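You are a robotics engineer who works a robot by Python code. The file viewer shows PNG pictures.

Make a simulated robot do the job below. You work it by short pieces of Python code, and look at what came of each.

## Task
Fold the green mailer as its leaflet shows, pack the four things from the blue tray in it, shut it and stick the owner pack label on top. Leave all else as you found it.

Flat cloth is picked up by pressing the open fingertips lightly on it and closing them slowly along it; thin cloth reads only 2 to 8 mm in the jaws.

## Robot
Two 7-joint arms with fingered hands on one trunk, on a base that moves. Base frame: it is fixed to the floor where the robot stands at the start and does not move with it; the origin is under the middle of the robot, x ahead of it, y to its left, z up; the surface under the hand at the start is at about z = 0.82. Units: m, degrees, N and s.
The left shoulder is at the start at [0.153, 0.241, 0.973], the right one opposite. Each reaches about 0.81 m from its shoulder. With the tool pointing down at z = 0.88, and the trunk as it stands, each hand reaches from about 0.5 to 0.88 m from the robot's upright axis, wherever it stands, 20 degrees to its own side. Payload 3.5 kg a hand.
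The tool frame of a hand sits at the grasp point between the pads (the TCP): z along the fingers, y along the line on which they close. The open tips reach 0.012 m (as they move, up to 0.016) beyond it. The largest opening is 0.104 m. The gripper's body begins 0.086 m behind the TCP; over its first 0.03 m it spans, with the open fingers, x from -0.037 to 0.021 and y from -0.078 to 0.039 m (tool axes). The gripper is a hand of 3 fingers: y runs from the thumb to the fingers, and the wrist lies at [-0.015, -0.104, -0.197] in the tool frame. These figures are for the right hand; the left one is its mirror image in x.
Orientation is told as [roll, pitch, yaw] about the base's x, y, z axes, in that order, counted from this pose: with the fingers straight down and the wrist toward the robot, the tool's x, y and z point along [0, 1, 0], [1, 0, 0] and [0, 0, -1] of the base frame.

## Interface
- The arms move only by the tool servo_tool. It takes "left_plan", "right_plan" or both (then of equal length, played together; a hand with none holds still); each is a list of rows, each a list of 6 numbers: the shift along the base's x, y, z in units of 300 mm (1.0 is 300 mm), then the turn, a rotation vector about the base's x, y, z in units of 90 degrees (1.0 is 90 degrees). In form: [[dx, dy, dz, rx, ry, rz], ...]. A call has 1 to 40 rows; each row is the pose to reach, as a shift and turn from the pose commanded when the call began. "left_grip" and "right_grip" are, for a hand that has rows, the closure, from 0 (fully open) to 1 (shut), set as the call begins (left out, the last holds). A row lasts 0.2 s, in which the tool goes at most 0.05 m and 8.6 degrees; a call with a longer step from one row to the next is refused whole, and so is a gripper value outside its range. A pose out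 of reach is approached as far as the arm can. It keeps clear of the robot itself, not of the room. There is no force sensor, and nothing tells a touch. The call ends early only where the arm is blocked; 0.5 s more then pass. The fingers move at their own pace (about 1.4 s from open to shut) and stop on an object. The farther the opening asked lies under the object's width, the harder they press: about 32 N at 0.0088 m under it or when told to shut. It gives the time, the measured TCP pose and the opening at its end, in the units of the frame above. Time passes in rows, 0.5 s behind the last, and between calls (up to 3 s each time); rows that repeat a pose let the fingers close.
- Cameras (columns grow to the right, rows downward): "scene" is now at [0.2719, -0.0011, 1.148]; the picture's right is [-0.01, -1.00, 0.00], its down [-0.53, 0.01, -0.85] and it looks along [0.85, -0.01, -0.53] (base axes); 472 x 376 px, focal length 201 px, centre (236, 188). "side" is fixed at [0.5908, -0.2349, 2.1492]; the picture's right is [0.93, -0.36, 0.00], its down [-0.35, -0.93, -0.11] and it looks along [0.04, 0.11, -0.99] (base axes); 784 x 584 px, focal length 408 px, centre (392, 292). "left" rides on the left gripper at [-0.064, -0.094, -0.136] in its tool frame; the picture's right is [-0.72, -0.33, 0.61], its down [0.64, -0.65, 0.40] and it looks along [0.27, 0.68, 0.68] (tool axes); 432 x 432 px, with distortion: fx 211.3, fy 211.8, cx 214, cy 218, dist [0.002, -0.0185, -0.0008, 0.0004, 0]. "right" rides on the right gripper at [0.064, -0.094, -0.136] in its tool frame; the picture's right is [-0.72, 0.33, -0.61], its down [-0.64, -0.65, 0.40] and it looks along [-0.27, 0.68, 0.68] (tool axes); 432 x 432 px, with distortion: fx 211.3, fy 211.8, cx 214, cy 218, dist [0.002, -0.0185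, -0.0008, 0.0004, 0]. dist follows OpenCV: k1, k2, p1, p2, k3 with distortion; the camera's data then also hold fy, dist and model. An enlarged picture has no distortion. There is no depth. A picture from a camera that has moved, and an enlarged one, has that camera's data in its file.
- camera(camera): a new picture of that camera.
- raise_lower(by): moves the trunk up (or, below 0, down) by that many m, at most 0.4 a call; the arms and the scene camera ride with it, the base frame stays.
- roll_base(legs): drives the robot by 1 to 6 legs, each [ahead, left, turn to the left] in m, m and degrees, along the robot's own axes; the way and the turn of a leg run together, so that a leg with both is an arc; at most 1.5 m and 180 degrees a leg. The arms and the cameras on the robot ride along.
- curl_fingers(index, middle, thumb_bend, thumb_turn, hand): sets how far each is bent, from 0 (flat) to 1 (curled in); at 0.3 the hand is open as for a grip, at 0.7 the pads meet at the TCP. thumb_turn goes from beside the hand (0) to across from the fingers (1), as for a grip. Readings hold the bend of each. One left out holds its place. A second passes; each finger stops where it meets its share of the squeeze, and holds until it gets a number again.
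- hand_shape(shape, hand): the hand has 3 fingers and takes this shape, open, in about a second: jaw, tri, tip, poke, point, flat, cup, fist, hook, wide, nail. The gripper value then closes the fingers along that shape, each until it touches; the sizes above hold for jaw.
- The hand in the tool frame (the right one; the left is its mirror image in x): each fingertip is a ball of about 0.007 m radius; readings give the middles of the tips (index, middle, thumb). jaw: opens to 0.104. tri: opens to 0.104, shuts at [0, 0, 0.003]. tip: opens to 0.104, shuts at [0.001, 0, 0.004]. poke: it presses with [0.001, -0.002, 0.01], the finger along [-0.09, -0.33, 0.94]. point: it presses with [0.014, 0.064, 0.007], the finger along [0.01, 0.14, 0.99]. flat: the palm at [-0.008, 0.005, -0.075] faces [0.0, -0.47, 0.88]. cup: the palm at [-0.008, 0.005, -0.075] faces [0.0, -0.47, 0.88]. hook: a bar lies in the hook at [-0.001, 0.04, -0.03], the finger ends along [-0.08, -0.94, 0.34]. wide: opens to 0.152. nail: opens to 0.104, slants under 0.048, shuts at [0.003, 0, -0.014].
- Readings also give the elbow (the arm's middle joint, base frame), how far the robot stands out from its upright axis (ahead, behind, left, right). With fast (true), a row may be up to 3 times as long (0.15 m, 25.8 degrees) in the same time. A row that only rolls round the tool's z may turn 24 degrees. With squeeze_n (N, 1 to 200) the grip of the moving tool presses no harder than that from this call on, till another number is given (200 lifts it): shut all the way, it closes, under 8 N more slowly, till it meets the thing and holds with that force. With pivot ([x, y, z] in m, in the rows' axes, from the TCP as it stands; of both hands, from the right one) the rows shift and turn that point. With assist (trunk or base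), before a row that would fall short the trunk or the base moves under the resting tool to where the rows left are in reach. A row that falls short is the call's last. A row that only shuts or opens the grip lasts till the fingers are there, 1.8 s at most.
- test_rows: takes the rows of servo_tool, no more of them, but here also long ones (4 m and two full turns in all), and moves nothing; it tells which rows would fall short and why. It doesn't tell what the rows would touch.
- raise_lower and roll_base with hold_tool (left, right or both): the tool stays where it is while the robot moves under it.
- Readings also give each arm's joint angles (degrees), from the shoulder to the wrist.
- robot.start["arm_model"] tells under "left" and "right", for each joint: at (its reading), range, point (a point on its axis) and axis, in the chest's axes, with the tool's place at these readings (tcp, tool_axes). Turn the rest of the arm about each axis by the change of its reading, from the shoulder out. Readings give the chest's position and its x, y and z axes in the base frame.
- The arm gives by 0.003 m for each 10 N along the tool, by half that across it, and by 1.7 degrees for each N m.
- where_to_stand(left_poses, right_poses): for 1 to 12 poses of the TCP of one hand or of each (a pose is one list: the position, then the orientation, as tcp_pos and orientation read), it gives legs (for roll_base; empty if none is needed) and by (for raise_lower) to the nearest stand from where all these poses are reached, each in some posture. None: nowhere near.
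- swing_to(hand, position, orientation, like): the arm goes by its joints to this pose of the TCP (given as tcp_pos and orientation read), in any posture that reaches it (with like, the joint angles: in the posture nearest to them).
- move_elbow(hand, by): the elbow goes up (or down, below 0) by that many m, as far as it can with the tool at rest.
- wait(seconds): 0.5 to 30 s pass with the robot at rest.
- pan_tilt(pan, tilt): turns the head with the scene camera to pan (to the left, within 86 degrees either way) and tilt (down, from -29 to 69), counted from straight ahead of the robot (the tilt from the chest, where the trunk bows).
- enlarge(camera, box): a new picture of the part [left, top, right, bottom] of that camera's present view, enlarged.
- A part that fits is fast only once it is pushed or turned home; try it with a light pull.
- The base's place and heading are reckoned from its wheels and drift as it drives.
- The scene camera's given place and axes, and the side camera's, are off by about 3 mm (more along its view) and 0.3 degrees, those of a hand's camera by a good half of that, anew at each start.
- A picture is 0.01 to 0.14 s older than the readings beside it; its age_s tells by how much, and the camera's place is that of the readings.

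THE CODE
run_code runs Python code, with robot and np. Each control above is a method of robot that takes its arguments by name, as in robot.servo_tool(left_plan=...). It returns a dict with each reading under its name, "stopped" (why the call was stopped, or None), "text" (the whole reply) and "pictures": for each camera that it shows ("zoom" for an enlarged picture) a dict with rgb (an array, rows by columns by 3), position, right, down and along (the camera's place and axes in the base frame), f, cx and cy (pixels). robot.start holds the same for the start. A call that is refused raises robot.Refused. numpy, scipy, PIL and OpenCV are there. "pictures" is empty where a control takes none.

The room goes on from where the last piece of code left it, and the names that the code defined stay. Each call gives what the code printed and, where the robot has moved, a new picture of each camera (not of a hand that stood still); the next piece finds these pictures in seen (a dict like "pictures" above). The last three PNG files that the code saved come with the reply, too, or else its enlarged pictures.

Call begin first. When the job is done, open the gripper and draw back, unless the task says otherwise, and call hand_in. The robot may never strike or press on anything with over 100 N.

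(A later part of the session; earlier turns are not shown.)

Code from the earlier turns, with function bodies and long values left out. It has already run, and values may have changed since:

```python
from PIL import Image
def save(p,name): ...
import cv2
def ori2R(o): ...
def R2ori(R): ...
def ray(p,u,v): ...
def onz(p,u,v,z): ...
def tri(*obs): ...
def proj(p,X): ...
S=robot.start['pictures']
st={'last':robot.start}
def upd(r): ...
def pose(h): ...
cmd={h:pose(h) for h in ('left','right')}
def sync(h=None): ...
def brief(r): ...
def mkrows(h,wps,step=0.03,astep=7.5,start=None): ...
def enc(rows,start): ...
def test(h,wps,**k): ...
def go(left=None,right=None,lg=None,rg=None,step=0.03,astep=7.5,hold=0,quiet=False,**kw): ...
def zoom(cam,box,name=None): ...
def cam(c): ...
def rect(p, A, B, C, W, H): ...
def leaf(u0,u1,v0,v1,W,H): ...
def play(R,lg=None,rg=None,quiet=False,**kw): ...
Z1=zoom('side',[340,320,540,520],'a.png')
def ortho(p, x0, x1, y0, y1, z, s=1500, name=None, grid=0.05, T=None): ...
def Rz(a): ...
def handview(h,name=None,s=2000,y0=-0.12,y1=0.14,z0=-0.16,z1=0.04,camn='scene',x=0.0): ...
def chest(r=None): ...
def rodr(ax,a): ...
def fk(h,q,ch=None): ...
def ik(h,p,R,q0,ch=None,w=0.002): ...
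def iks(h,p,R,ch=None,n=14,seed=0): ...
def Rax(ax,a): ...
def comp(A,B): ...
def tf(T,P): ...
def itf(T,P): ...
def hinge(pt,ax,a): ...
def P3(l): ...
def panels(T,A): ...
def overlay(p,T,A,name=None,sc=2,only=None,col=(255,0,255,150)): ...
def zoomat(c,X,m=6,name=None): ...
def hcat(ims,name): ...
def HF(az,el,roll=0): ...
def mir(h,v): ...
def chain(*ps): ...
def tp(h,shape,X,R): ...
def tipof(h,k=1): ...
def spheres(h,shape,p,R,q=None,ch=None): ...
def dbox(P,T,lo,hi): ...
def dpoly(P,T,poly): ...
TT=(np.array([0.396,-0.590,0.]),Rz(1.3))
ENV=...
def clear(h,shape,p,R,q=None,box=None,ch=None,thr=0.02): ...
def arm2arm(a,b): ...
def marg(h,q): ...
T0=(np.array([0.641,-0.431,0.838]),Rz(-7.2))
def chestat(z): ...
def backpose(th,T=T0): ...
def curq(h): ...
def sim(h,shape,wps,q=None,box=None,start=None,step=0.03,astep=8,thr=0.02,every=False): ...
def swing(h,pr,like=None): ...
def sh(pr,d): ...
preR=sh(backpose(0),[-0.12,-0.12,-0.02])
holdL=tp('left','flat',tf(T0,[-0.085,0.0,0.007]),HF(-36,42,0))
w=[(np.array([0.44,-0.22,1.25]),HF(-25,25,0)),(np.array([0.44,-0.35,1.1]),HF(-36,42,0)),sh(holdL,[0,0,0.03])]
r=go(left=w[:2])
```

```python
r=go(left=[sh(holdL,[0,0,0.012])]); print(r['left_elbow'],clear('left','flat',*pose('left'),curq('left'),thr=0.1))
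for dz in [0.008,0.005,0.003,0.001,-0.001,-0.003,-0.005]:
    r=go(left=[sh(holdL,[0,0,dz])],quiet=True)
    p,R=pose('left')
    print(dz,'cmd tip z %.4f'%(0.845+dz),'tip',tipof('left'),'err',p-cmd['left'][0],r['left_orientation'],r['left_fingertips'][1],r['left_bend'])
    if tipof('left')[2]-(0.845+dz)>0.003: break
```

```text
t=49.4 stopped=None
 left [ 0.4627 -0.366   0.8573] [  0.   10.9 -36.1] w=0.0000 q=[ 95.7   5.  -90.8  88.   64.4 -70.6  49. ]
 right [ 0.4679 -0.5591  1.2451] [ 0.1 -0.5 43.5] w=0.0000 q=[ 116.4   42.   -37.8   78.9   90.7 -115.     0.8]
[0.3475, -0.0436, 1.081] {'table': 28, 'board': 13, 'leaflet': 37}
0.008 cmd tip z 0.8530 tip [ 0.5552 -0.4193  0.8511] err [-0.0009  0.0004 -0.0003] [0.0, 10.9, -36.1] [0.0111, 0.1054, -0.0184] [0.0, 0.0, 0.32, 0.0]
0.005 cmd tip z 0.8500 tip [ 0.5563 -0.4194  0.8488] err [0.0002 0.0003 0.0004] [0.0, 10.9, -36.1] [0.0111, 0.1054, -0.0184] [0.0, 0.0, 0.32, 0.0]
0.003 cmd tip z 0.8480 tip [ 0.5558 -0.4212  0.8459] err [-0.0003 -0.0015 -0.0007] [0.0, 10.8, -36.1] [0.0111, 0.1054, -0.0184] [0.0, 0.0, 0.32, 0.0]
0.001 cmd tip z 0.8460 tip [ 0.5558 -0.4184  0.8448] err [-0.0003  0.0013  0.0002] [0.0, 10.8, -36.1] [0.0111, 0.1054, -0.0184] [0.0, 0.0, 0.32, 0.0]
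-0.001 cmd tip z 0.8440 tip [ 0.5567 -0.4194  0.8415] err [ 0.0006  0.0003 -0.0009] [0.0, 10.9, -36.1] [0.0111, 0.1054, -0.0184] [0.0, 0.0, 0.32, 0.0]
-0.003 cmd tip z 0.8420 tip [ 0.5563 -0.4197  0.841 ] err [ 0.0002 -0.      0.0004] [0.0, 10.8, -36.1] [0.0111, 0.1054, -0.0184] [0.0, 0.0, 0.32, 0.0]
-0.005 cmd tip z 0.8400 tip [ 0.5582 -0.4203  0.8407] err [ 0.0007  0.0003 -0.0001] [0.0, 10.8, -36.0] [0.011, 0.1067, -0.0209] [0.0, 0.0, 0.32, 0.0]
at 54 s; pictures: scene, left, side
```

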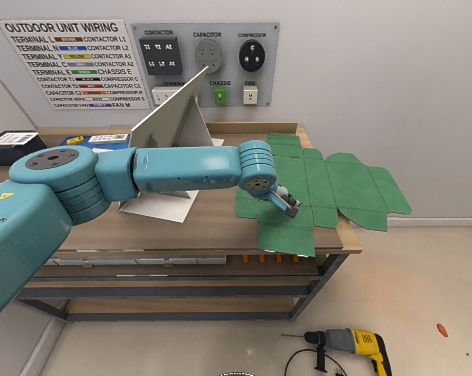

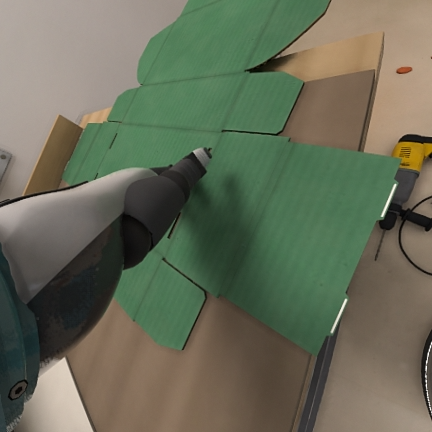

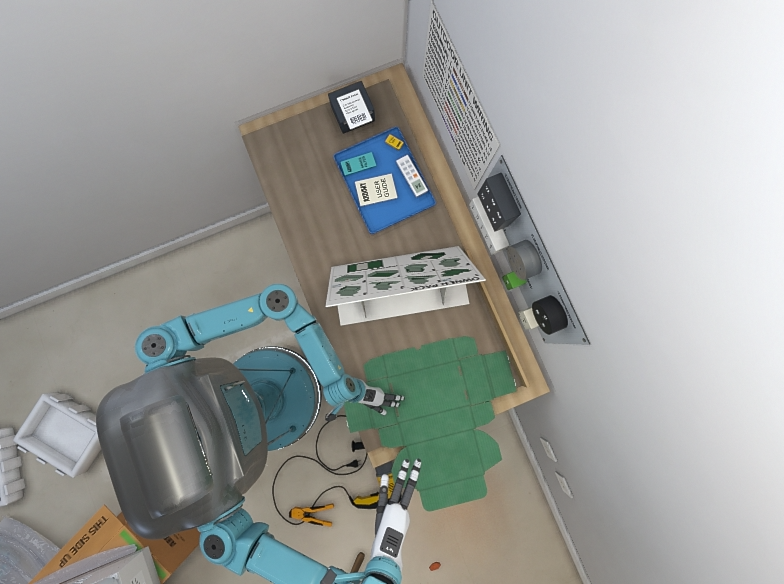

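```python
for dz in [-0.007,-0.009,-0.011]:
    r=go(left=[sh(holdL,[0,0,dz])],quiet=True)
    p,R=pose('left')
    print(dz,'cmd tip z %.4f'%(0.845+dz),'tip',tipof('left'),tipof('left',0),'err',p-cmd['left'][0],r['left_orientation'],r['left_fingertips'],r['left_bend'])
    if p[2]-cmd['left'][0][2]>0.002: break
```

```text
-0.007 cmd tip z 0.8380 tip [ 0.5578 -0.4226  0.841 ] [ 0.5372 -0.4333  0.8469] err [ 0.0005 -0.0009  0.0021] [0.1, 10.2, -36.1] [[-0.0106, 0.0961, -0.0239], [0.0102, 0.1073, -0.0199], [-0.0403, 0.0566, -0.0467]] [0.0, 0.0, 0.32, 0.0]
at 59 s; pictures: scene, side
```

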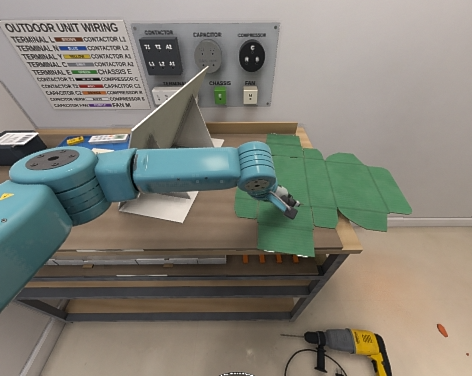

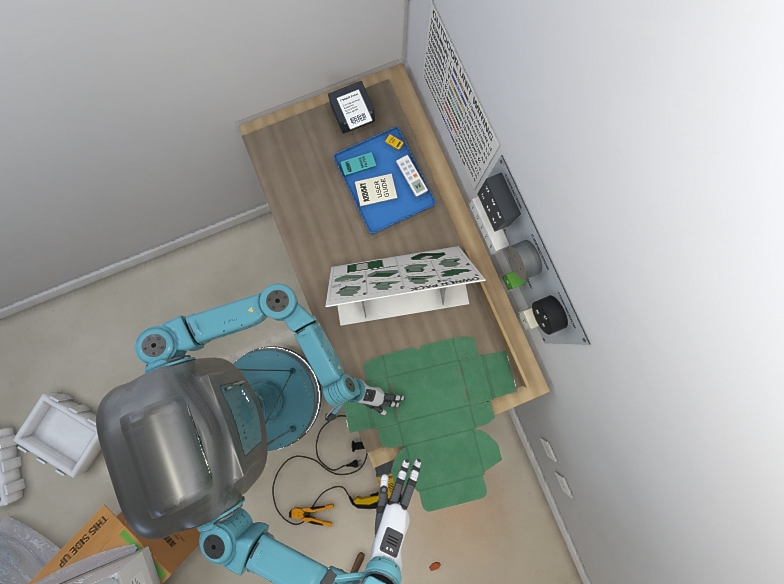

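```python
r=go(left=[sh(holdL,[0,0,-0.011])],quiet=True); print(r['left_orientation'],tipof('left'))
T0=(np.array([0.641,-0.431,0.833]),Rz(-7.2))
ENV['board']=(TT,(0,0.055,0.8),(0.54,1.17,0.832)); ENV['table']=(TT,(0,0,0),(0.61,1.24,0.818))
preR=sh(backpose(0,T0),[-0.10,-0.14,0.12])
print(preR[0]); s=iks('right',*preR,n=10); print(s[:4])
for q in ([51,41,-87,71,-114,-82,-9],):
    q,e=ik('right',*preR,np.array(q,float)); print(q,e)
    w=[sh(backpose(0,T0),[-0.12,-0.16,0.10]),sh(backpose(0,T0),[-0.12,-0.12,-0.03]),sh(backpose(0,T0),[0,-0.02,-0.03]),sh(backpose(0,T0),[0,0,-0.01])]
    q=sim('right','flat',w,q=q,start=preR,box=(T0,{}),thr=0.05)
    sim('right','flat',[backpose(t,T0) for t in range(0,125,5)],q=q,start=w[-1],thr=0.05)
```

```text
left err [ 0.0006 -0.0005  0.0042] 1.2
[0.2, 9.7, -36.1] [ 0.5578 -0.4222  0.8401]
[ 0.3521 -0.7905  0.9876]
[(35.0, array([  -1.,   12.,   50.,   94.,  -31.,   67., -104.]), array([ 0.02, -0.61,  0.83])), (34.0, array([   0.,   11.,   51.,   94.,  -33.,   68., -103.]), array([ 0.02, -0.61,  0.83])), (34.0, array([   0.,   11.,   51.,   94.,  -32.,   68., -104.]), array([ 0.02, -0.61,  0.83])), (31.0, array([  4.,   8.,  55.,  94., -38.,  71., -99.]), array([ 0.04, -0.6 ,  0.82]))]
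[  41.3419   86.5847  -94.6972   93.5559 -104.4168 -104.3075   -0.0391] 0.0007165657965010135
right rows 14 ikerr 0.00 margin 2 q_end [  36.   50.  -80.   68. -111.  -93.   -8.] {'L': 11, 'T': 33, 'Dm': 23, 'table': 16, 'B': 41}
right rows 25 ikerr 0.01 margin 2 q_end [ 141.   36. -141.  134.   26.  -47. -170.] {'table': 17}
at 63 s; pictures: scene, side
```

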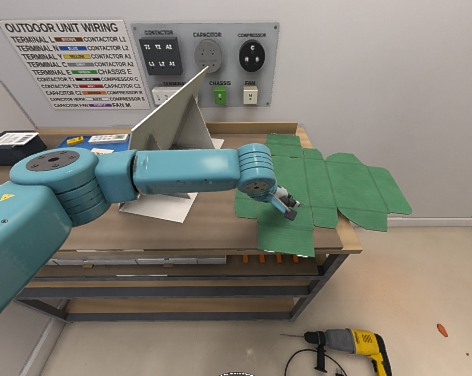

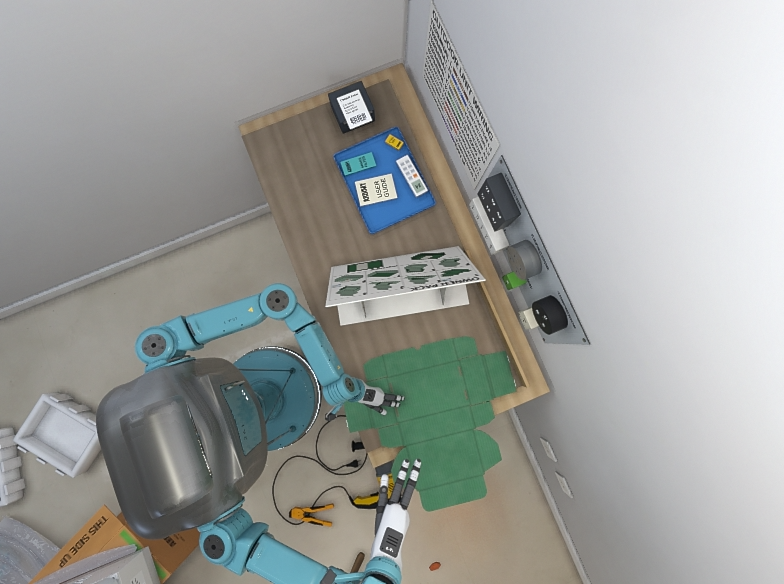

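```python
r=go(right=[(np.array([0.36,-0.80,1.15]),HF(20,25,0))])
preR=sh(backpose(0,T0),[-0.10,-0.16,0.18])
r=swing('right',preR,like=[10,15,40,100,-35,60,-105])
w=[sh(backpose(0,T0),[-0.13,-0.16,0.10]),sh(backpose(0,T0),[-0.13,-0.12,-0.03]),sh(backpose(0,T0),[0,-0.025,-0.03]),sh(backpose(0,T0),[0,-0.005,-0.012])]
t=test('right',w+[backpose(t,T0) for t in range(0,125,5)])
print(pose('left')[0]-cmd['left'][0],r['left_orientation'])
```

```text
t=69.8 stopped=None
 left [ 0.4652 -0.3652  0.837 ] [  0.1   9.3 -36.1] w=0.0000 q=[ 94.4   5.6 -93.1  88.6  61.3 -67.5  50.7]
 right [ 0.3593 -0.7999  1.1494] [-0.1 -6.3 20.2] w=0.0000 q=[105.4  96.9 -47.4  95.1 107.3 -94.  -12.9]
Traceback (most recent call last):
  File "code23", line 4, in <module>
    r=swing('right',preR,like=[10,15,40,100,-35,60,-105])
  File "code17", line 15, in swing
    r=upd(robot.swing_to(**a)); sync(h)
          ~~~~~~~~~~~~~~^^^^^
Refused: it found no way there; nothing moved
at 71 s; pictures: scene, right, side
```

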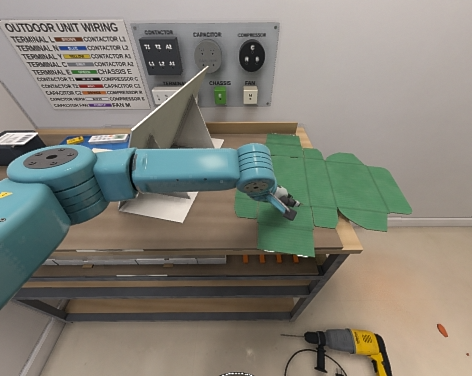

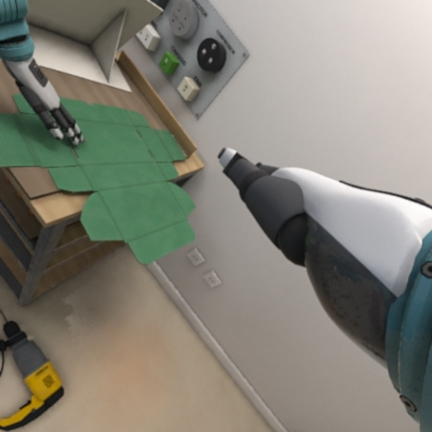

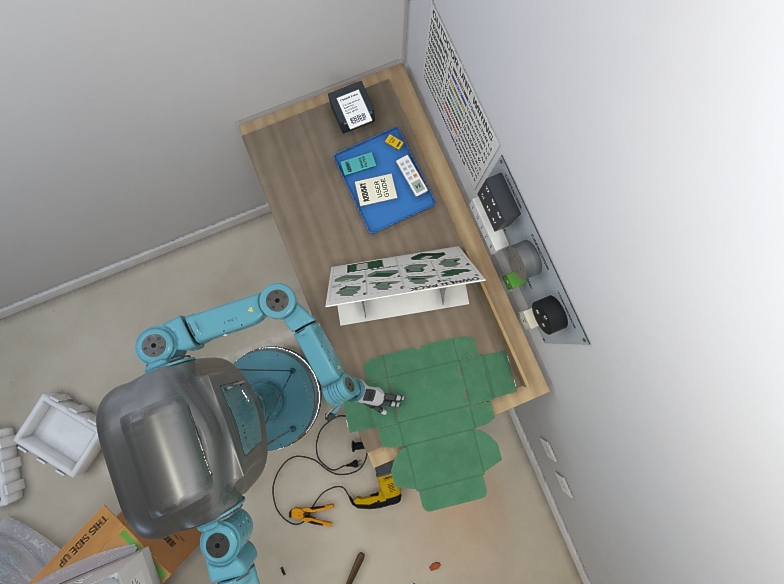

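```python
w0=[tp('right','flat',[0.47,-0.78,1.03],HF(20,15,60)),tp('right','flat',[0.45,-0.78,0.98],HF(20,0,120)),sh(backpose(0,T0),[-0.13,-0.16,0.10])]
w=[sh(backpose(0,T0),[-0.14,-0.13,-0.03]),sh(backpose(0,T0),[0,-0.025,-0.03]),sh(backpose(0,T0),[0,-0.005,-0.012])]
sim('right','flat',w0+w,box=(T0,{}),thr=0.05)
t=test('right',w0+w)
t=test('right',w0+w+[backpose(t,T0) for t in range(0,125,15)])
```

```text
right rows 36 ikerr 17.10 margin 2 q_end [ 159.  145. -145.  102.  146.  -50.   76.] {'Dm': 25, 'L': 13, 'T': 32, 'table': 21, 'B': 47}
right hand would fall short: row 24, 25, 26, 27, 28, 29, 30, 31, 32, 33, 34, 35, 36, 37, 38, 39 (row 24: joint 2, 5 at its end (1 is at the shoulder); short by 0.011 m and 8.0 degrees; another posture of the arm reaches the last pose; with assist the robot looks for a place from which the rows are in reach)
right fingertips at the last pose, as now bent (base frame): [[0.538, -0.638, 0.811], [0.542, -0.614, 0.812], [0.506, -0.68, 0.797]]
right hand would fall short: row 18, 19, 20, 21, 22, 23, 24, 25, 26, 27, 28, 29, 30 (row 18: joint 2, 5 at its end (1 is at the shoulder); short by 0.011 m and 8.0 degrees; another posture of the arm reaches the last pose; with assist the robot looks for a place from which the rows are in reach)
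right fingertips at the last pose, as now bent (base frame): [[0.564, -0.429, 0.962], [0.563, -0.44, 0.94], [0.539, -0.415, 1.009]]
at 76 s; pictures: scene, side
```

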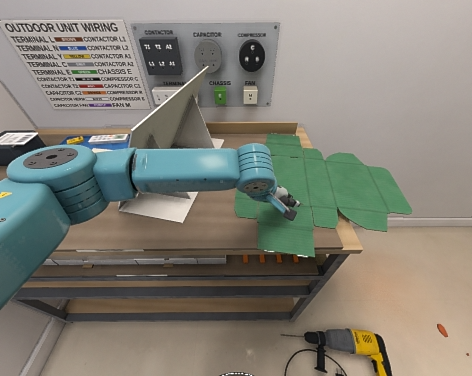

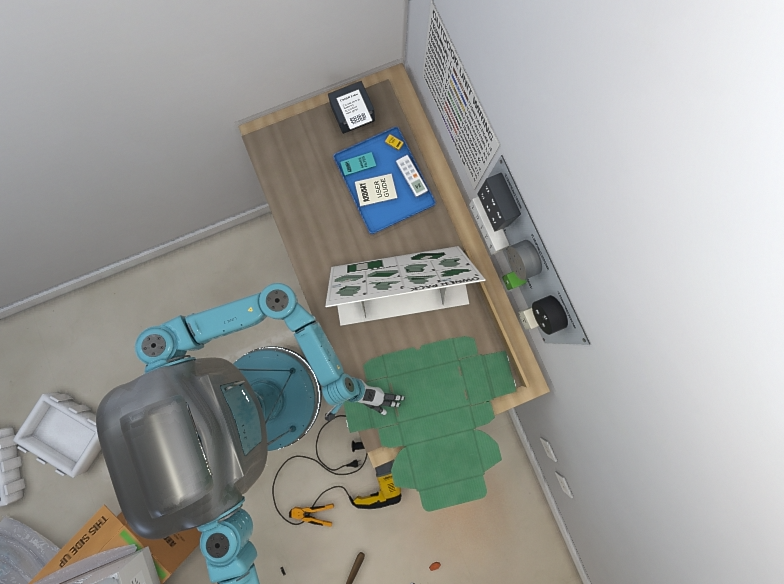

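```python
q,e=ik('right',*preR,np.array([10,20,30,100,140,-60,75.])); print(q,e)
qa=curq('right'); print([fk('right',qa+(q-qa)*t)[0].round(2) for t in np.linspace(0,1,7)])
r=swing('right',preR,like=q)
w0=[sh(backpose(0,T0),[-0.13,-0.16,0.10])]
sim('right','flat',w0+w,box=(T0,{}),thr=0.05)
t=test('right',w0+w+[backpose(t,T0) for t in range(0,125,15)])
```

```text
[ -1.8907  17.1389  52.0052 100.3884 150.4334 -59.1141  82.5751] 0.0002878820477500147
[array([ 0.36, -0.8 ,  1.15]), array([ 0.41, -0.68,  1.16]), array([ 0.43, -0.59,  1.17]), array([ 0.43, -0.55,  1.18]), array([ 0.43, -0.59,  1.18]), array([ 0.42, -0.69,  1.14]), array([ 0.35, -0.81,  1.05])]
Traceback (most recent call last):
  File "code25", line 4, in <module>
    r=swing('right',preR,like=q)
  File "code17", line 15, in swing
    r=upd(robot.swing_to(**a)); sync(h)
          ~~~~~~~~~~~~~~^^^^^
Refused: it found no way there; nothing moved
at 81 s; pictures: scene, side
```

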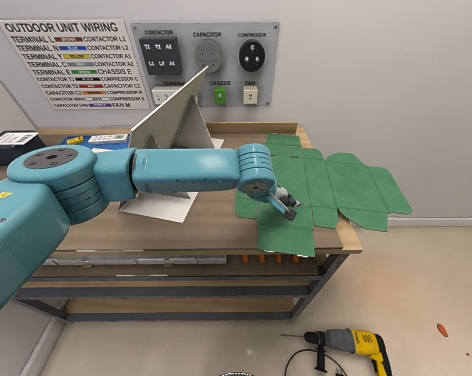

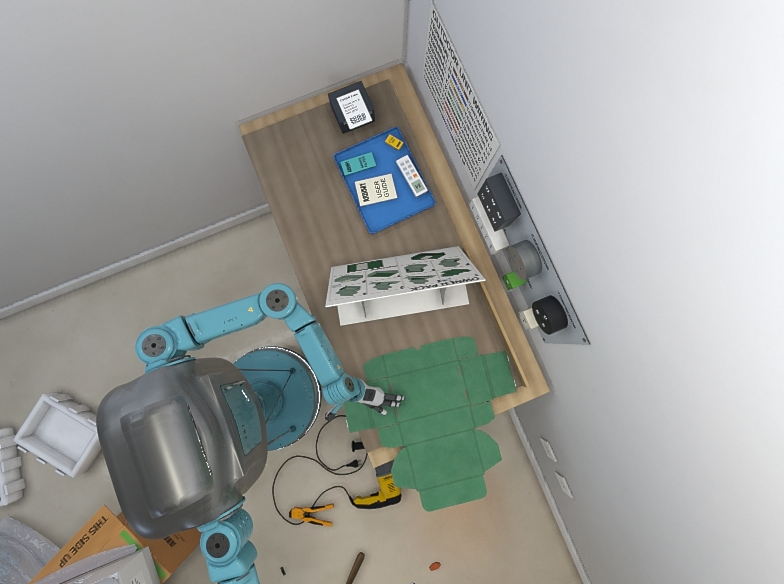

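```python
r=go(right=[tp('right','flat',[0.50,-0.78,1.06],HF(15,-5,40))]); print(r['right_elbow'])
r=upd(robot.move_elbow(hand='right',by=-0.35)); brief(r); print(r['right_elbow'])
w0=[tp('right','flat',[0.47,-0.78,1.0],HF(18,-10,120)),sh(backpose(0,T0),[-0.12,-0.16,0.10])]
sim('right','flat',w0+w,box=(T0,{}),thr=0.05)
t=test('right',w0+w+[backpose(t,T0) for t in range(0,125,15)])
```

```text
t=88.0 stopped=None
 left [ 0.4649 -0.3652  0.8368] [  0.1   9.3 -36.1] w=0.0000 q=[ 95.    5.7 -92.8  89.2  61.5 -68.   51. ]
 right [ 0.4121 -0.7451  1.0056] [ 46.3 -27.9  -7.1] w=0.0000 q=[ 119.6  116.3 -107.3  106.6  152.   -37.8  -32.6]
[-0.0317, -0.8167, 1.0669]
t=90.3 stopped=None
 left [ 0.465  -0.3653  0.8371] [  0.2   9.2 -36.1] w=0.0000 q=[ 94.9   5.7 -92.9  89.2  61.4 -67.9  51. ]
 right [ 0.4116 -0.745   1.0055] [ 46.3 -27.9  -7.1] w=0.0000 q=[ 168.3  130.1 -124.6  106.7  111.9  -61.6   -5.2]
[0.0124, -0.7794, 0.9417]
right rows 31 ikerr 16.82 margin 2 q_end [ 158.  145. -145.  103.  146.  -49.   76.] {'Dm': 25, 'L': 13, 'T': 32, 'table': 21, 'B': 47}
right hand would fall short: row 14, 15, 16, 17, 18, 19, 20, 21, 22, 23, 24, 25, 26, 27, 28, 29, 30, 31, 32, 33, 34, 35, 36, 37, 38, 39, 40 (row 14: joint 1, 2, 5 at its end (1 is at the shoulder); short by 0.02 m and 13.0 degrees; another posture of the arm reaches the last pose; with assist the robot looks for a place from which the rows are in reach)
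right fingertips at the last pose, as now bent (base frame): [[0.564, -0.429, 0.963], [0.563, -0.44, 0.941], [0.539, -0.415, 1.009]]
at 93 s; pictures: scene, right, side
```

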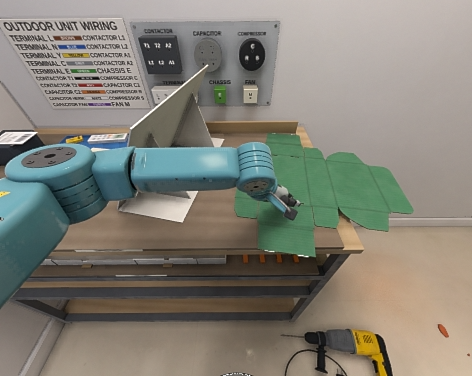

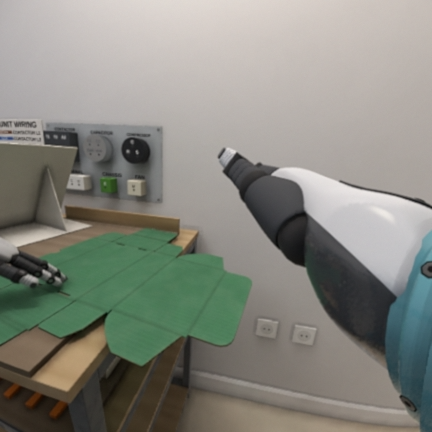

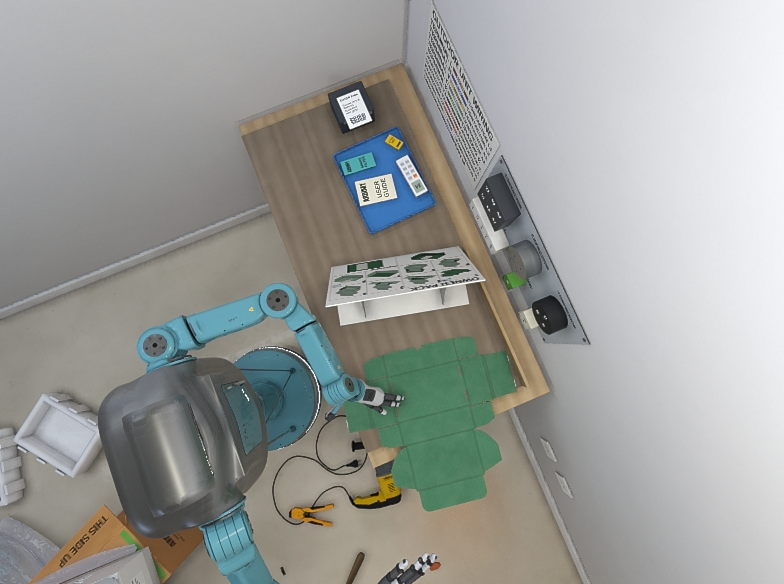

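```python
qa=curq('right'); pr=pose('right')
q,e=ik('right',*pr,np.array([-12,50,55,107,112,-62,-5.])); print(q,e)
print([fk('right',qa+(q-qa)*t)[0].round(2) for t in np.linspace(0,1,9)])
print([fk('right',qa+(q-qa)*t)[2][3].round(2) for t in np.linspace(0,1,9)])
r=swing('right',pr,like=q)
sim('right','flat',w0+w,box=(T0,{}),thr=0.05)
t=test('right',w0+w+[backpose(t,T0) for t in range(0,125,15)])
```

```text
[-11.7414  49.8622  55.5549 106.6765 111.9122 -61.6915  -5.2127] 5.608367441317892e-06
[array([ 0.41, -0.74,  1.01]), array([ 0.39, -0.8 ,  1.05]), array([ 0.4 , -0.78,  1.1 ]), array([ 0.43, -0.73,  1.13]), array([ 0.46, -0.66,  1.13]), array([ 0.48, -0.61,  1.11]), array([ 0.48, -0.61,  1.09]), array([ 0.46, -0.66,  1.05]), array([ 0.41, -0.74,  1.01])]
[array([ 0.01, -0.78,  0.94]), array([-0.02, -0.81,  1.02]), array([-0.  , -0.83,  1.09]), array([ 0.04, -0.83,  1.13]), array([ 0.1 , -0.83,  1.12]), array([ 0.13, -0.83,  1.09]), array([ 0.13, -0.81,  1.03]), array([ 0.09, -0.8 ,  0.97]), array([ 0.01, -0.78,  0.94])]
t=103.9 stopped=None
 left [ 0.4655 -0.3654  0.8366] [  0.1   9.3 -36.1] w=0.0000 q=[ 95.4   5.7 -92.9  89.5  61.7 -68.1  51.2]
 right [ 0.4114 -0.7448  1.0059] [ 46.4 -27.9  -7.3] w=0.0000 q=[-38.5  59.2  63.  107.  132.8 -45.3 -17.6]
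right rows 31 ikerr 0.00 margin 2 q_end [ 12.   4.  29.  69. 148. -73.  45.] {'Dm': 25, 'L': 13, 'T': 32, 'table': 21, 'B': 47}
every row is in reach
right fingertips at the last pose, as now bent (base frame): [[0.565, -0.431, 0.962], [0.564, -0.441, 0.94], [0.54, -0.416, 1.008]]
at 106 s; pictures: scene, side
```

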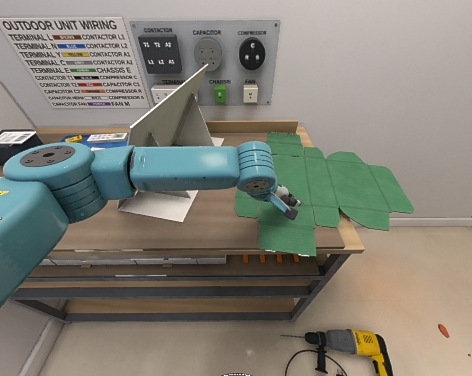

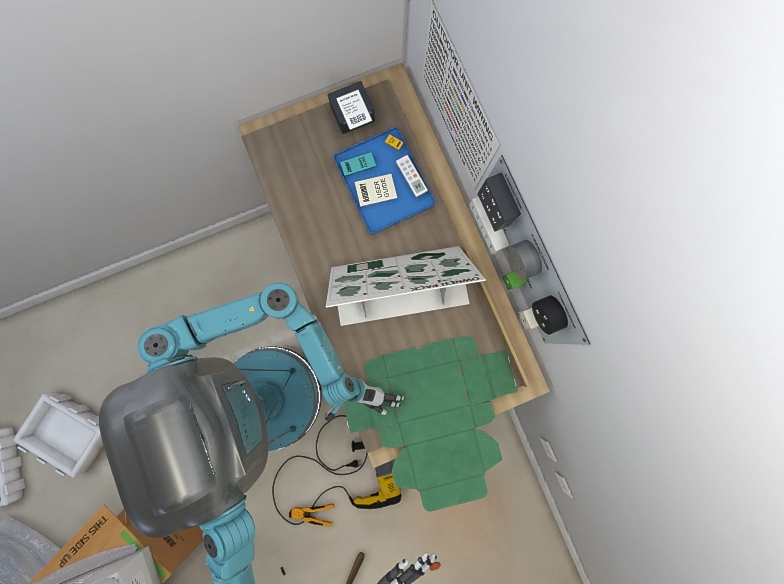

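```python
r=go(right=w0+w[:2]); print(clear('right','flat',*pose('right'),curq('right'),box=(T0,{}),thr=0.06))
```

```text
t=117.6 stopped=None
 left [ 0.4654 -0.3655  0.8371] [  0.2   9.2 -36.1] w=0.0000 q=[ 95.2   5.7 -93.   89.2  61.6 -67.8  51.1]
 right [ 0.4516 -0.676   0.839 ] [179.9  13.2  17.8] w=0.0000 q=[ 18.6   1.5  42.   59.5 136.2 -83.5  49.9]
{'table': 42, 'L': 29, 'T': 44, 'Dm': 41}
at 118 s; pictures: scene, right, side
```

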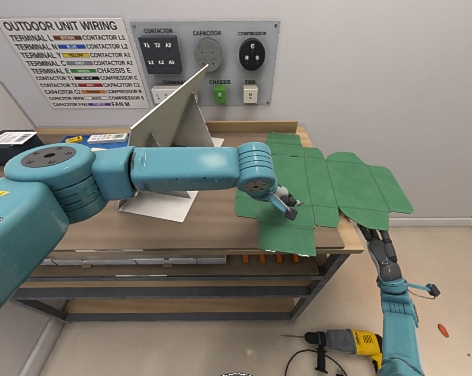

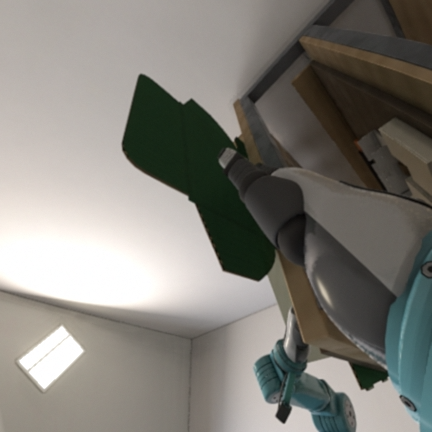

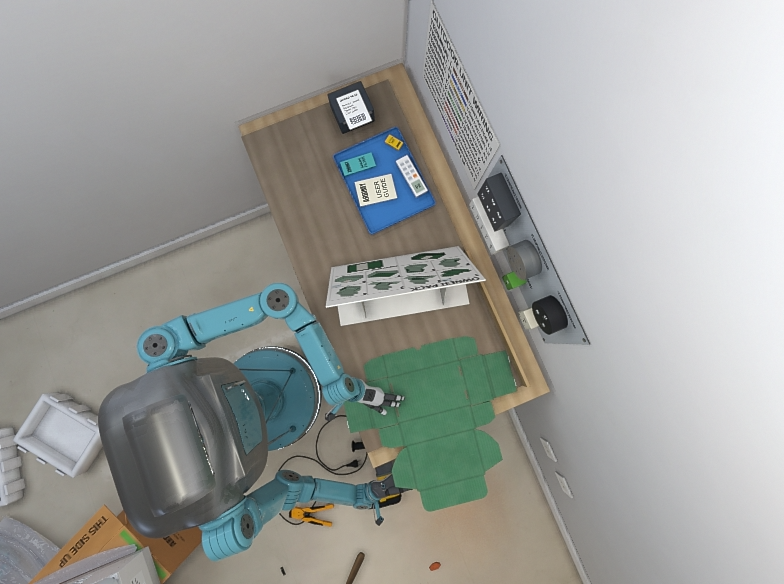

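```python
def backpose(th,T=None,v=None,off=0):
    T=T or T0
    if v is None: v=np.interp(th,[0,15,50],[-0.19,-0.19,-0.15])
    Tk=panels(T,{'B':th})['L'][0]
    return tp('right','flat',tf(Tk,[-0.075,v,-0.009-off]),Tk[1]@HF(25,-18,180))
r=go(right=[w[2]]+[backpose(t) for t in range(0,51,5)],step=0.015)
def look(T,A,cams=('scene','left','side'),name='a.png',pts=None,sc=1.3,only=None):
    pts=pts if pts is not None else [(-.2,-.15,0),(.2,-.15,0),(.2,.15,0),(-.2,.15,0),(-.17,-.2,.25),(.17,-.2,.25)]
    Z={c:zoomat(c,tf(T,np.array(pts))) for c in cams}
    hcat([overlay(Z[c],T,A,sc=sc if c!='side' else sc*0.75,only=only) for c in Z],name); return Z
Z=look(T0,{'B':50})
```

```text
t=127.3 stopped=None
 left [ 0.4657 -0.365   0.8371] [  0.3   9.3 -35.8] w=0.0000 q=[ 95.1   5.7 -93.1  89.2  61.4 -67.8  51.4]
 right [ 0.4664 -0.5401  0.9542] [128.   27.4  -2.6] w=0.0000 q=[ -0.6  21.4  16.2 114.5 110.2 -40.1  58.5]
at 132 s; pictures: scene, right, side, a.png
```

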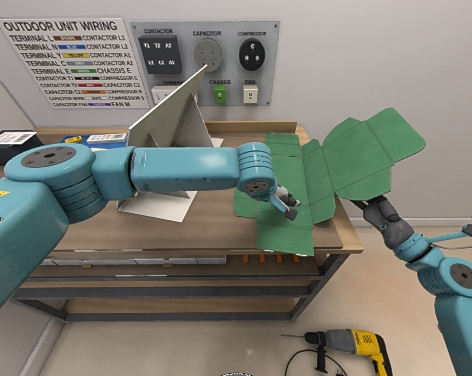

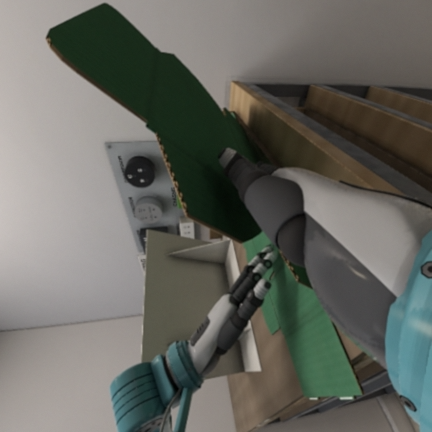

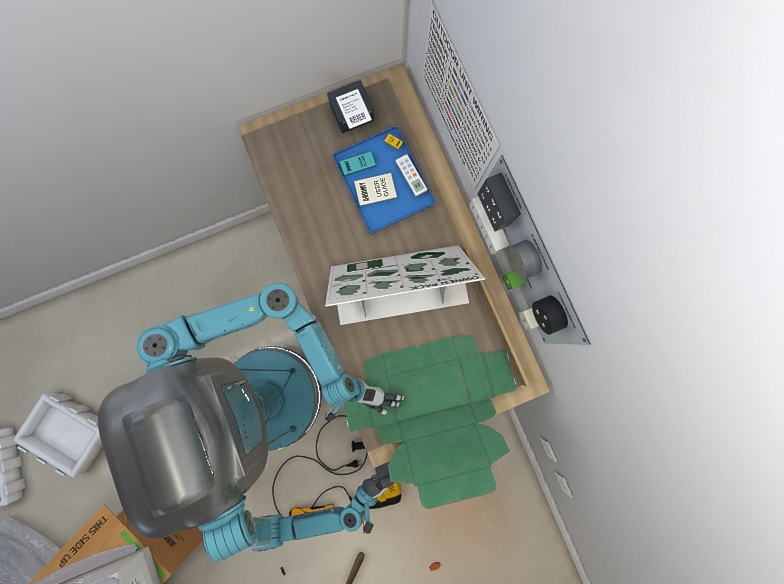

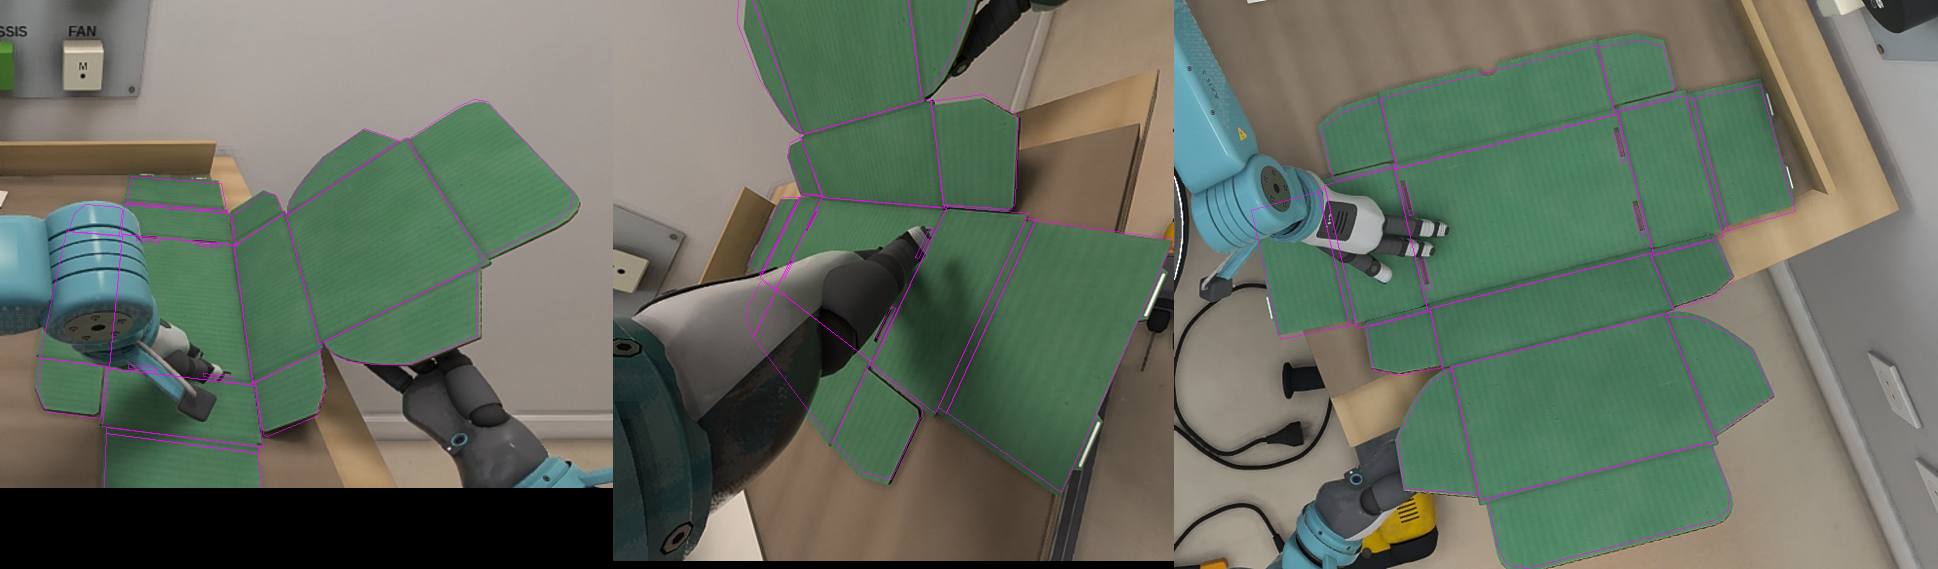

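```python
r=go(right=[backpose(t) for t in range(55,106,5)],step=0.015,hold=3)
Z=look(T0,{'B':105},name='a.png')
r=go(right=[backpose(t) for t in range(100,49,-5)],step=0.015,hold=3)
Z=look(T0,{'B':80},name='b.png')
```

```text
right err [ 0.0006 -0.0018  0.0019] 0.4
t=140.1 stopped=None
 left [ 0.4643 -0.366   0.8373] [  0.2   9.3 -35.8] w=0.0000 q=[ 95.1   5.7 -93.1  89.1  61.5 -67.8  51.2]
 right [ 0.4824 -0.417   0.9516] [ 68.6  19.6 -27.8] w=0.0000 q=[ 26.6  35.8 -14.3 136.2  35.1 -70.  108.9]
right err [-0.0026 -0.0008 -0.0003] 0.1
t=149.1 stopped=None
 left [ 0.464  -0.3661  0.8372] [  0.    9.4 -36.1] w=0.0000 q=[ 95.1   5.7 -93.1  89.1  61.6 -67.7  51.1]
 right [ 0.4636 -0.5392  0.9546] [128.5  27.6  -1.3] w=0.0000 q=[ -1.2  23.9  14.7 114.1 113.9 -38.5  56.8]
at 154 s; pictures: scene, side, a.png, b.png
```

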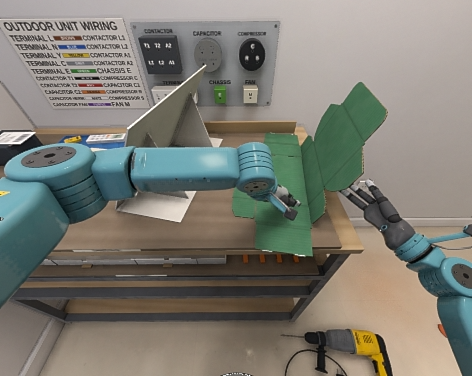

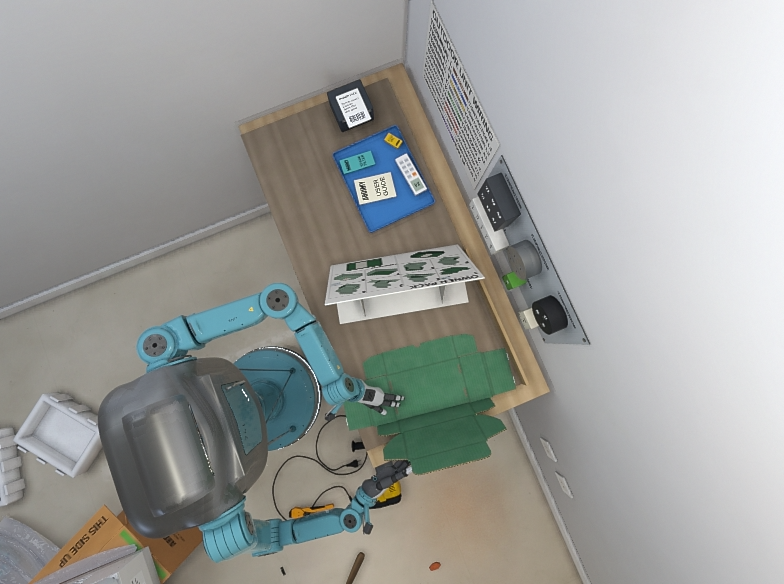

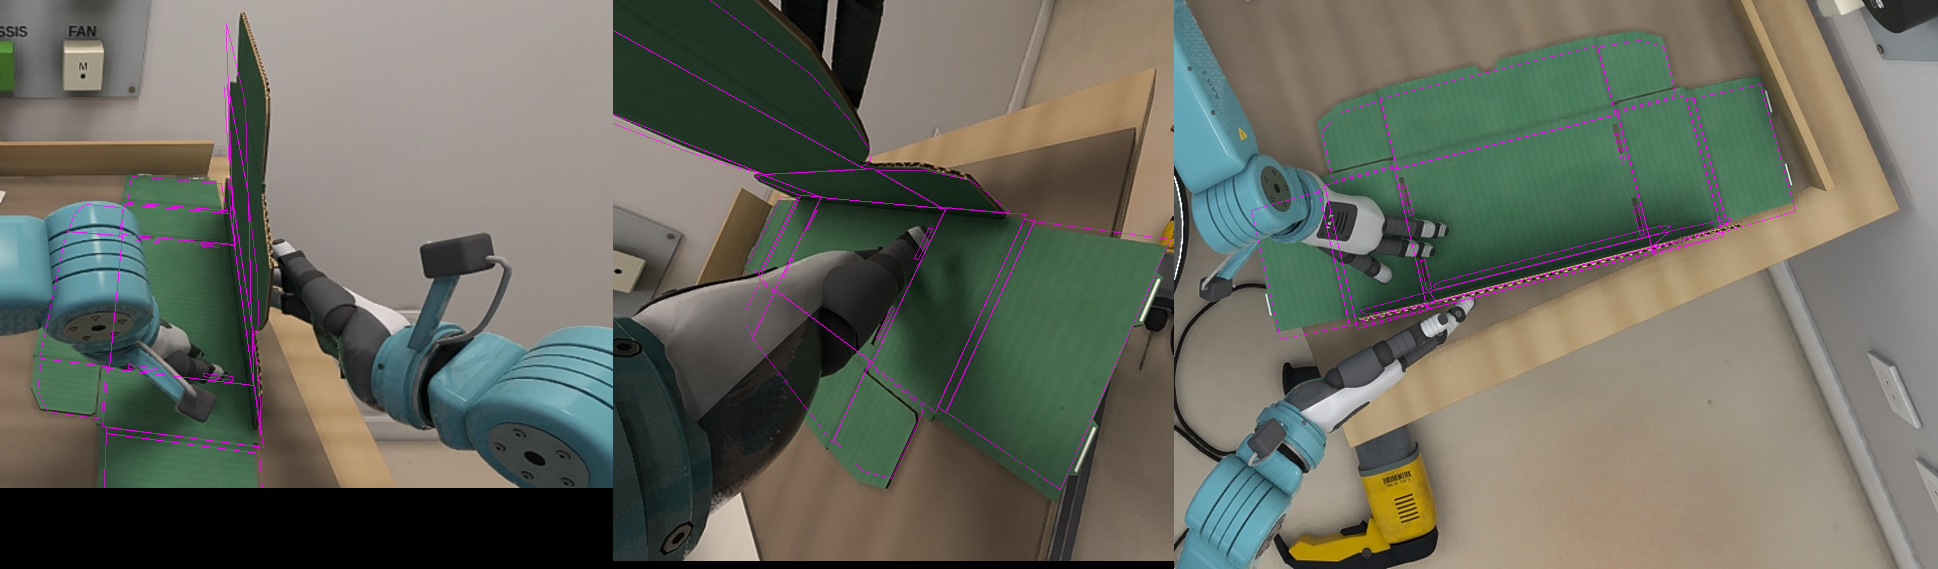

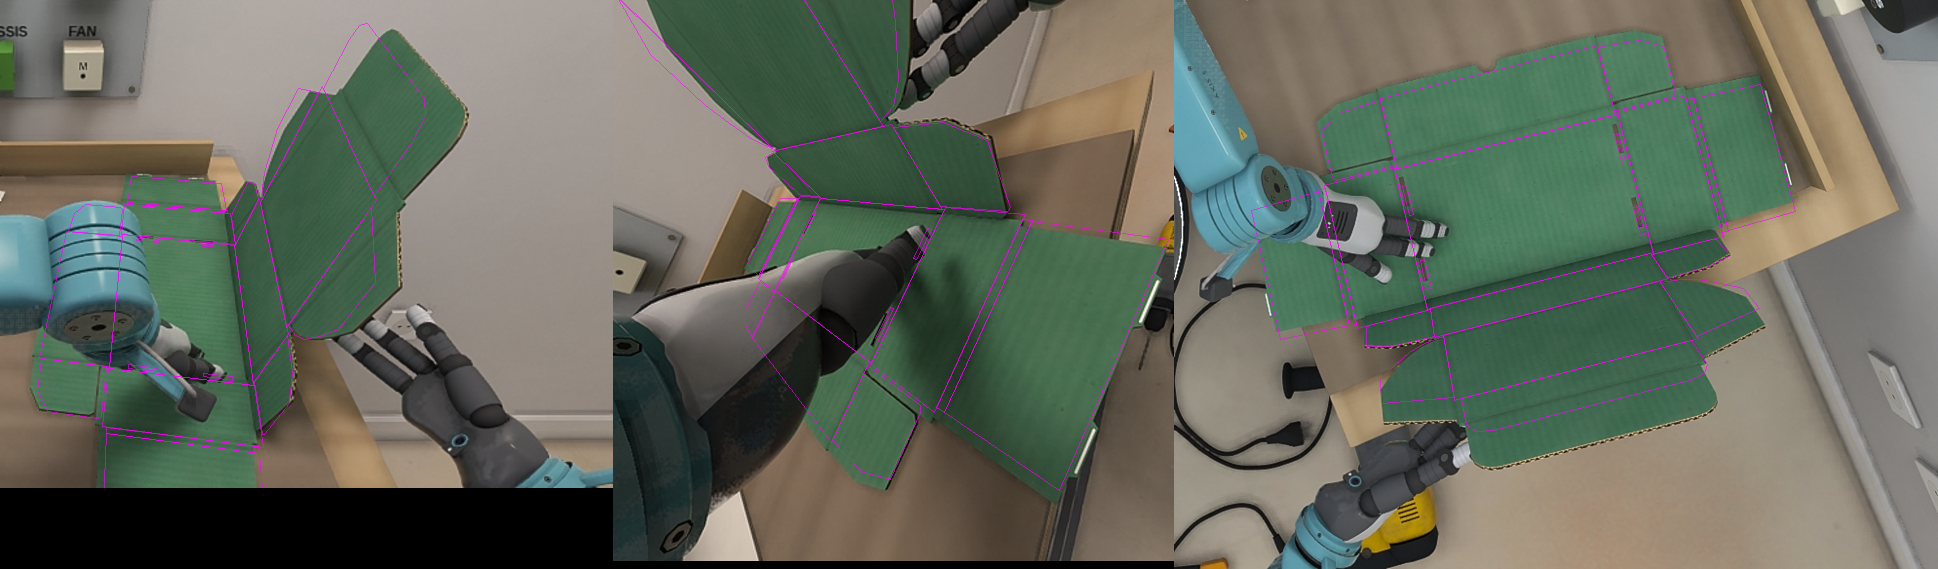

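```python
for th in (50,70,90,105,120):
    pr=backpose(th); q,e=ik('right',*pr,np.array([26.6,35.8,-14.3,136.2,35.1,-70,108.9])); print(th,clear('right','flat',*pr,q,thr=0.04),fk('right',q)[2][5])
Zn=zoom('side',[340,320,540,520]); Zt=zoom('side',[310,70,460,240],'c.png')
a=ortho(Zn,0.33,1.02,-0.65,-0.2,0.832,s=1200); b=ortho(Z1,0.33,1.02,-0.65,-0.2,0.832,s=1200); hcat([b,a],'a.png')
```

```text
50 {} [ 0.3081 -0.6797  0.8837]
70 {} [ 0.312  -0.6496  0.9549]
90 {} [ 0.3186 -0.597   1.0114]
105 {} [ 0.325  -0.5467  1.04  ]
120 {} [ 0.332  -0.4908  1.0544]
at 159 s; pictures: c.png, a.png
```

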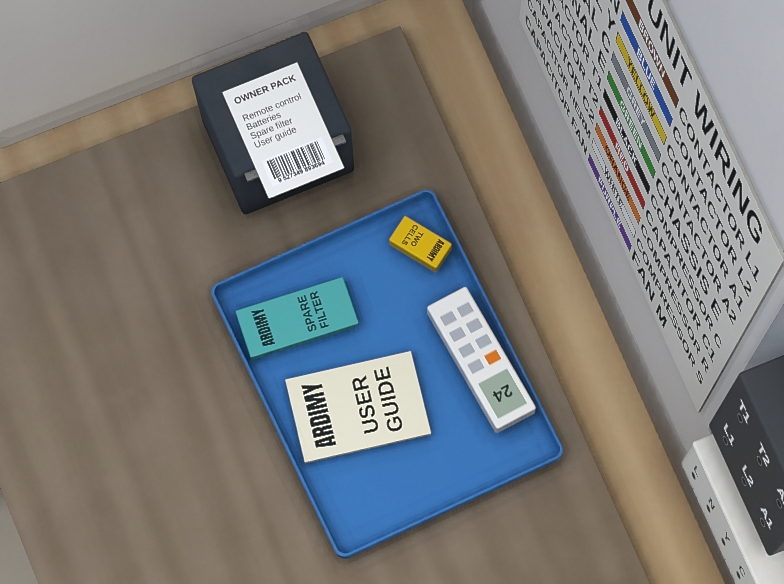

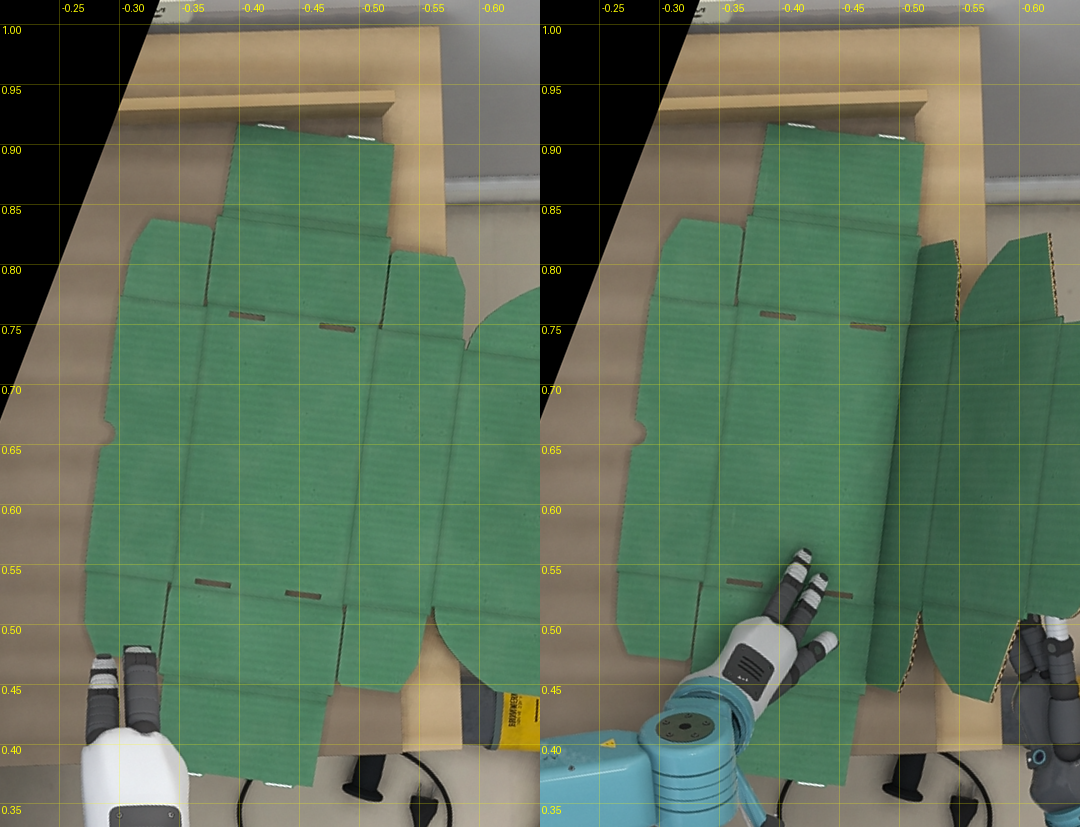

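```python
A_=np.asarray(S['side']['rgb']).astype(float); Bp=cam('side'); B_=np.asarray(Bp['rgb']).astype(float)
D=np.clip(np.abs(A_-B_).sum(2)*2,0,255).astype(np.uint8)
Image.fromarray(D[40:520,200:620]).resize((840,960)).save('a.png')
print(st['last']['text'])
r=upd(robot.wait(seconds=10))
C_=np.asarray(cam('side')['rgb']).astype(float)
def shift(a,b,box):
    x0,y0,x1,y1=box; return cv2.phaseCorrelate(a[y0:y1,x0:x1].mean(2),b[y0:y1,x0:x1].mean(2),cv2.createHanningWindow((x1-x0,y1-y0),cv2.CV_64F))[0]
print(shift(A_,B_,(325,75,445,240)),shift(A_,C_,(325,75,445,240)),shift(A_,C_,(470,160,590,340)))
```

```text
time_s: 149.1
left_tcp_pos: [0.464, -0.3661, 0.8372]
left_orientation: [0.0, 9.4, -36.1]
left_grip_width: 0.0
left_shape: flat
left_bend: [0.0, 0.0, 0.32, 0.0]
left_fingertips: [[-0.0106, 0.0961, -0.0239], [0.0111, 0.106, -0.0199], [-0.0403, 0.0566, -0.0467]]
left_joint angles: [95.1, 5.7, -93.1, 89.1, 61.6, -67.7, 51.1]
left_elbow: [0.3488, -0.0416, 1.0688]
right_tcp_pos: [0.4636, -0.5392, 0.9546]
right_orientation: [128.5, 27.6, -1.3]
right_grip_width: 0.0
right_shape: flat
right_bend: [0.0, 0.0, 0.32, 0.0]
right_fingertips: [[0.0126, 0.0965, -0.0244], [-0.0113, 0.1065, -0.0204], [0.0409, 0.0572, -0.0473]]
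right_joint angles: [-1.2, 23.9, 14.7, 114.1, 113.9, -38.5, 56.8]
right_elbow: [0.0305, -0.6602, 0.8393]
right joints allow a turn about the tool's z of: [140.0, -50.0]
trunk travel left (down, up): [-0.208, 0.546]
robot x, y, heading: [-0.0406, -0.295, 1.5]
stands out: [0.605, 0.24, 0.305, 0.447]
chest position: [0.0371, -0.2907, 1.1146]
chest axes: [[0.977, 0.0272, -0.2117], [-0.0279, 0.9996, -0.0001], [0.2116, 0.006, 0.9773]]
head pan, tilt: [0.1, 45.0]
(-1.0740044475696777, -1.3424207183497998) (-1.1965985141251636, -1.309832421714077) (-0.02768591757877914, -0.060282568165547445)
at 176 s; pictures: scene, side, a.png
```

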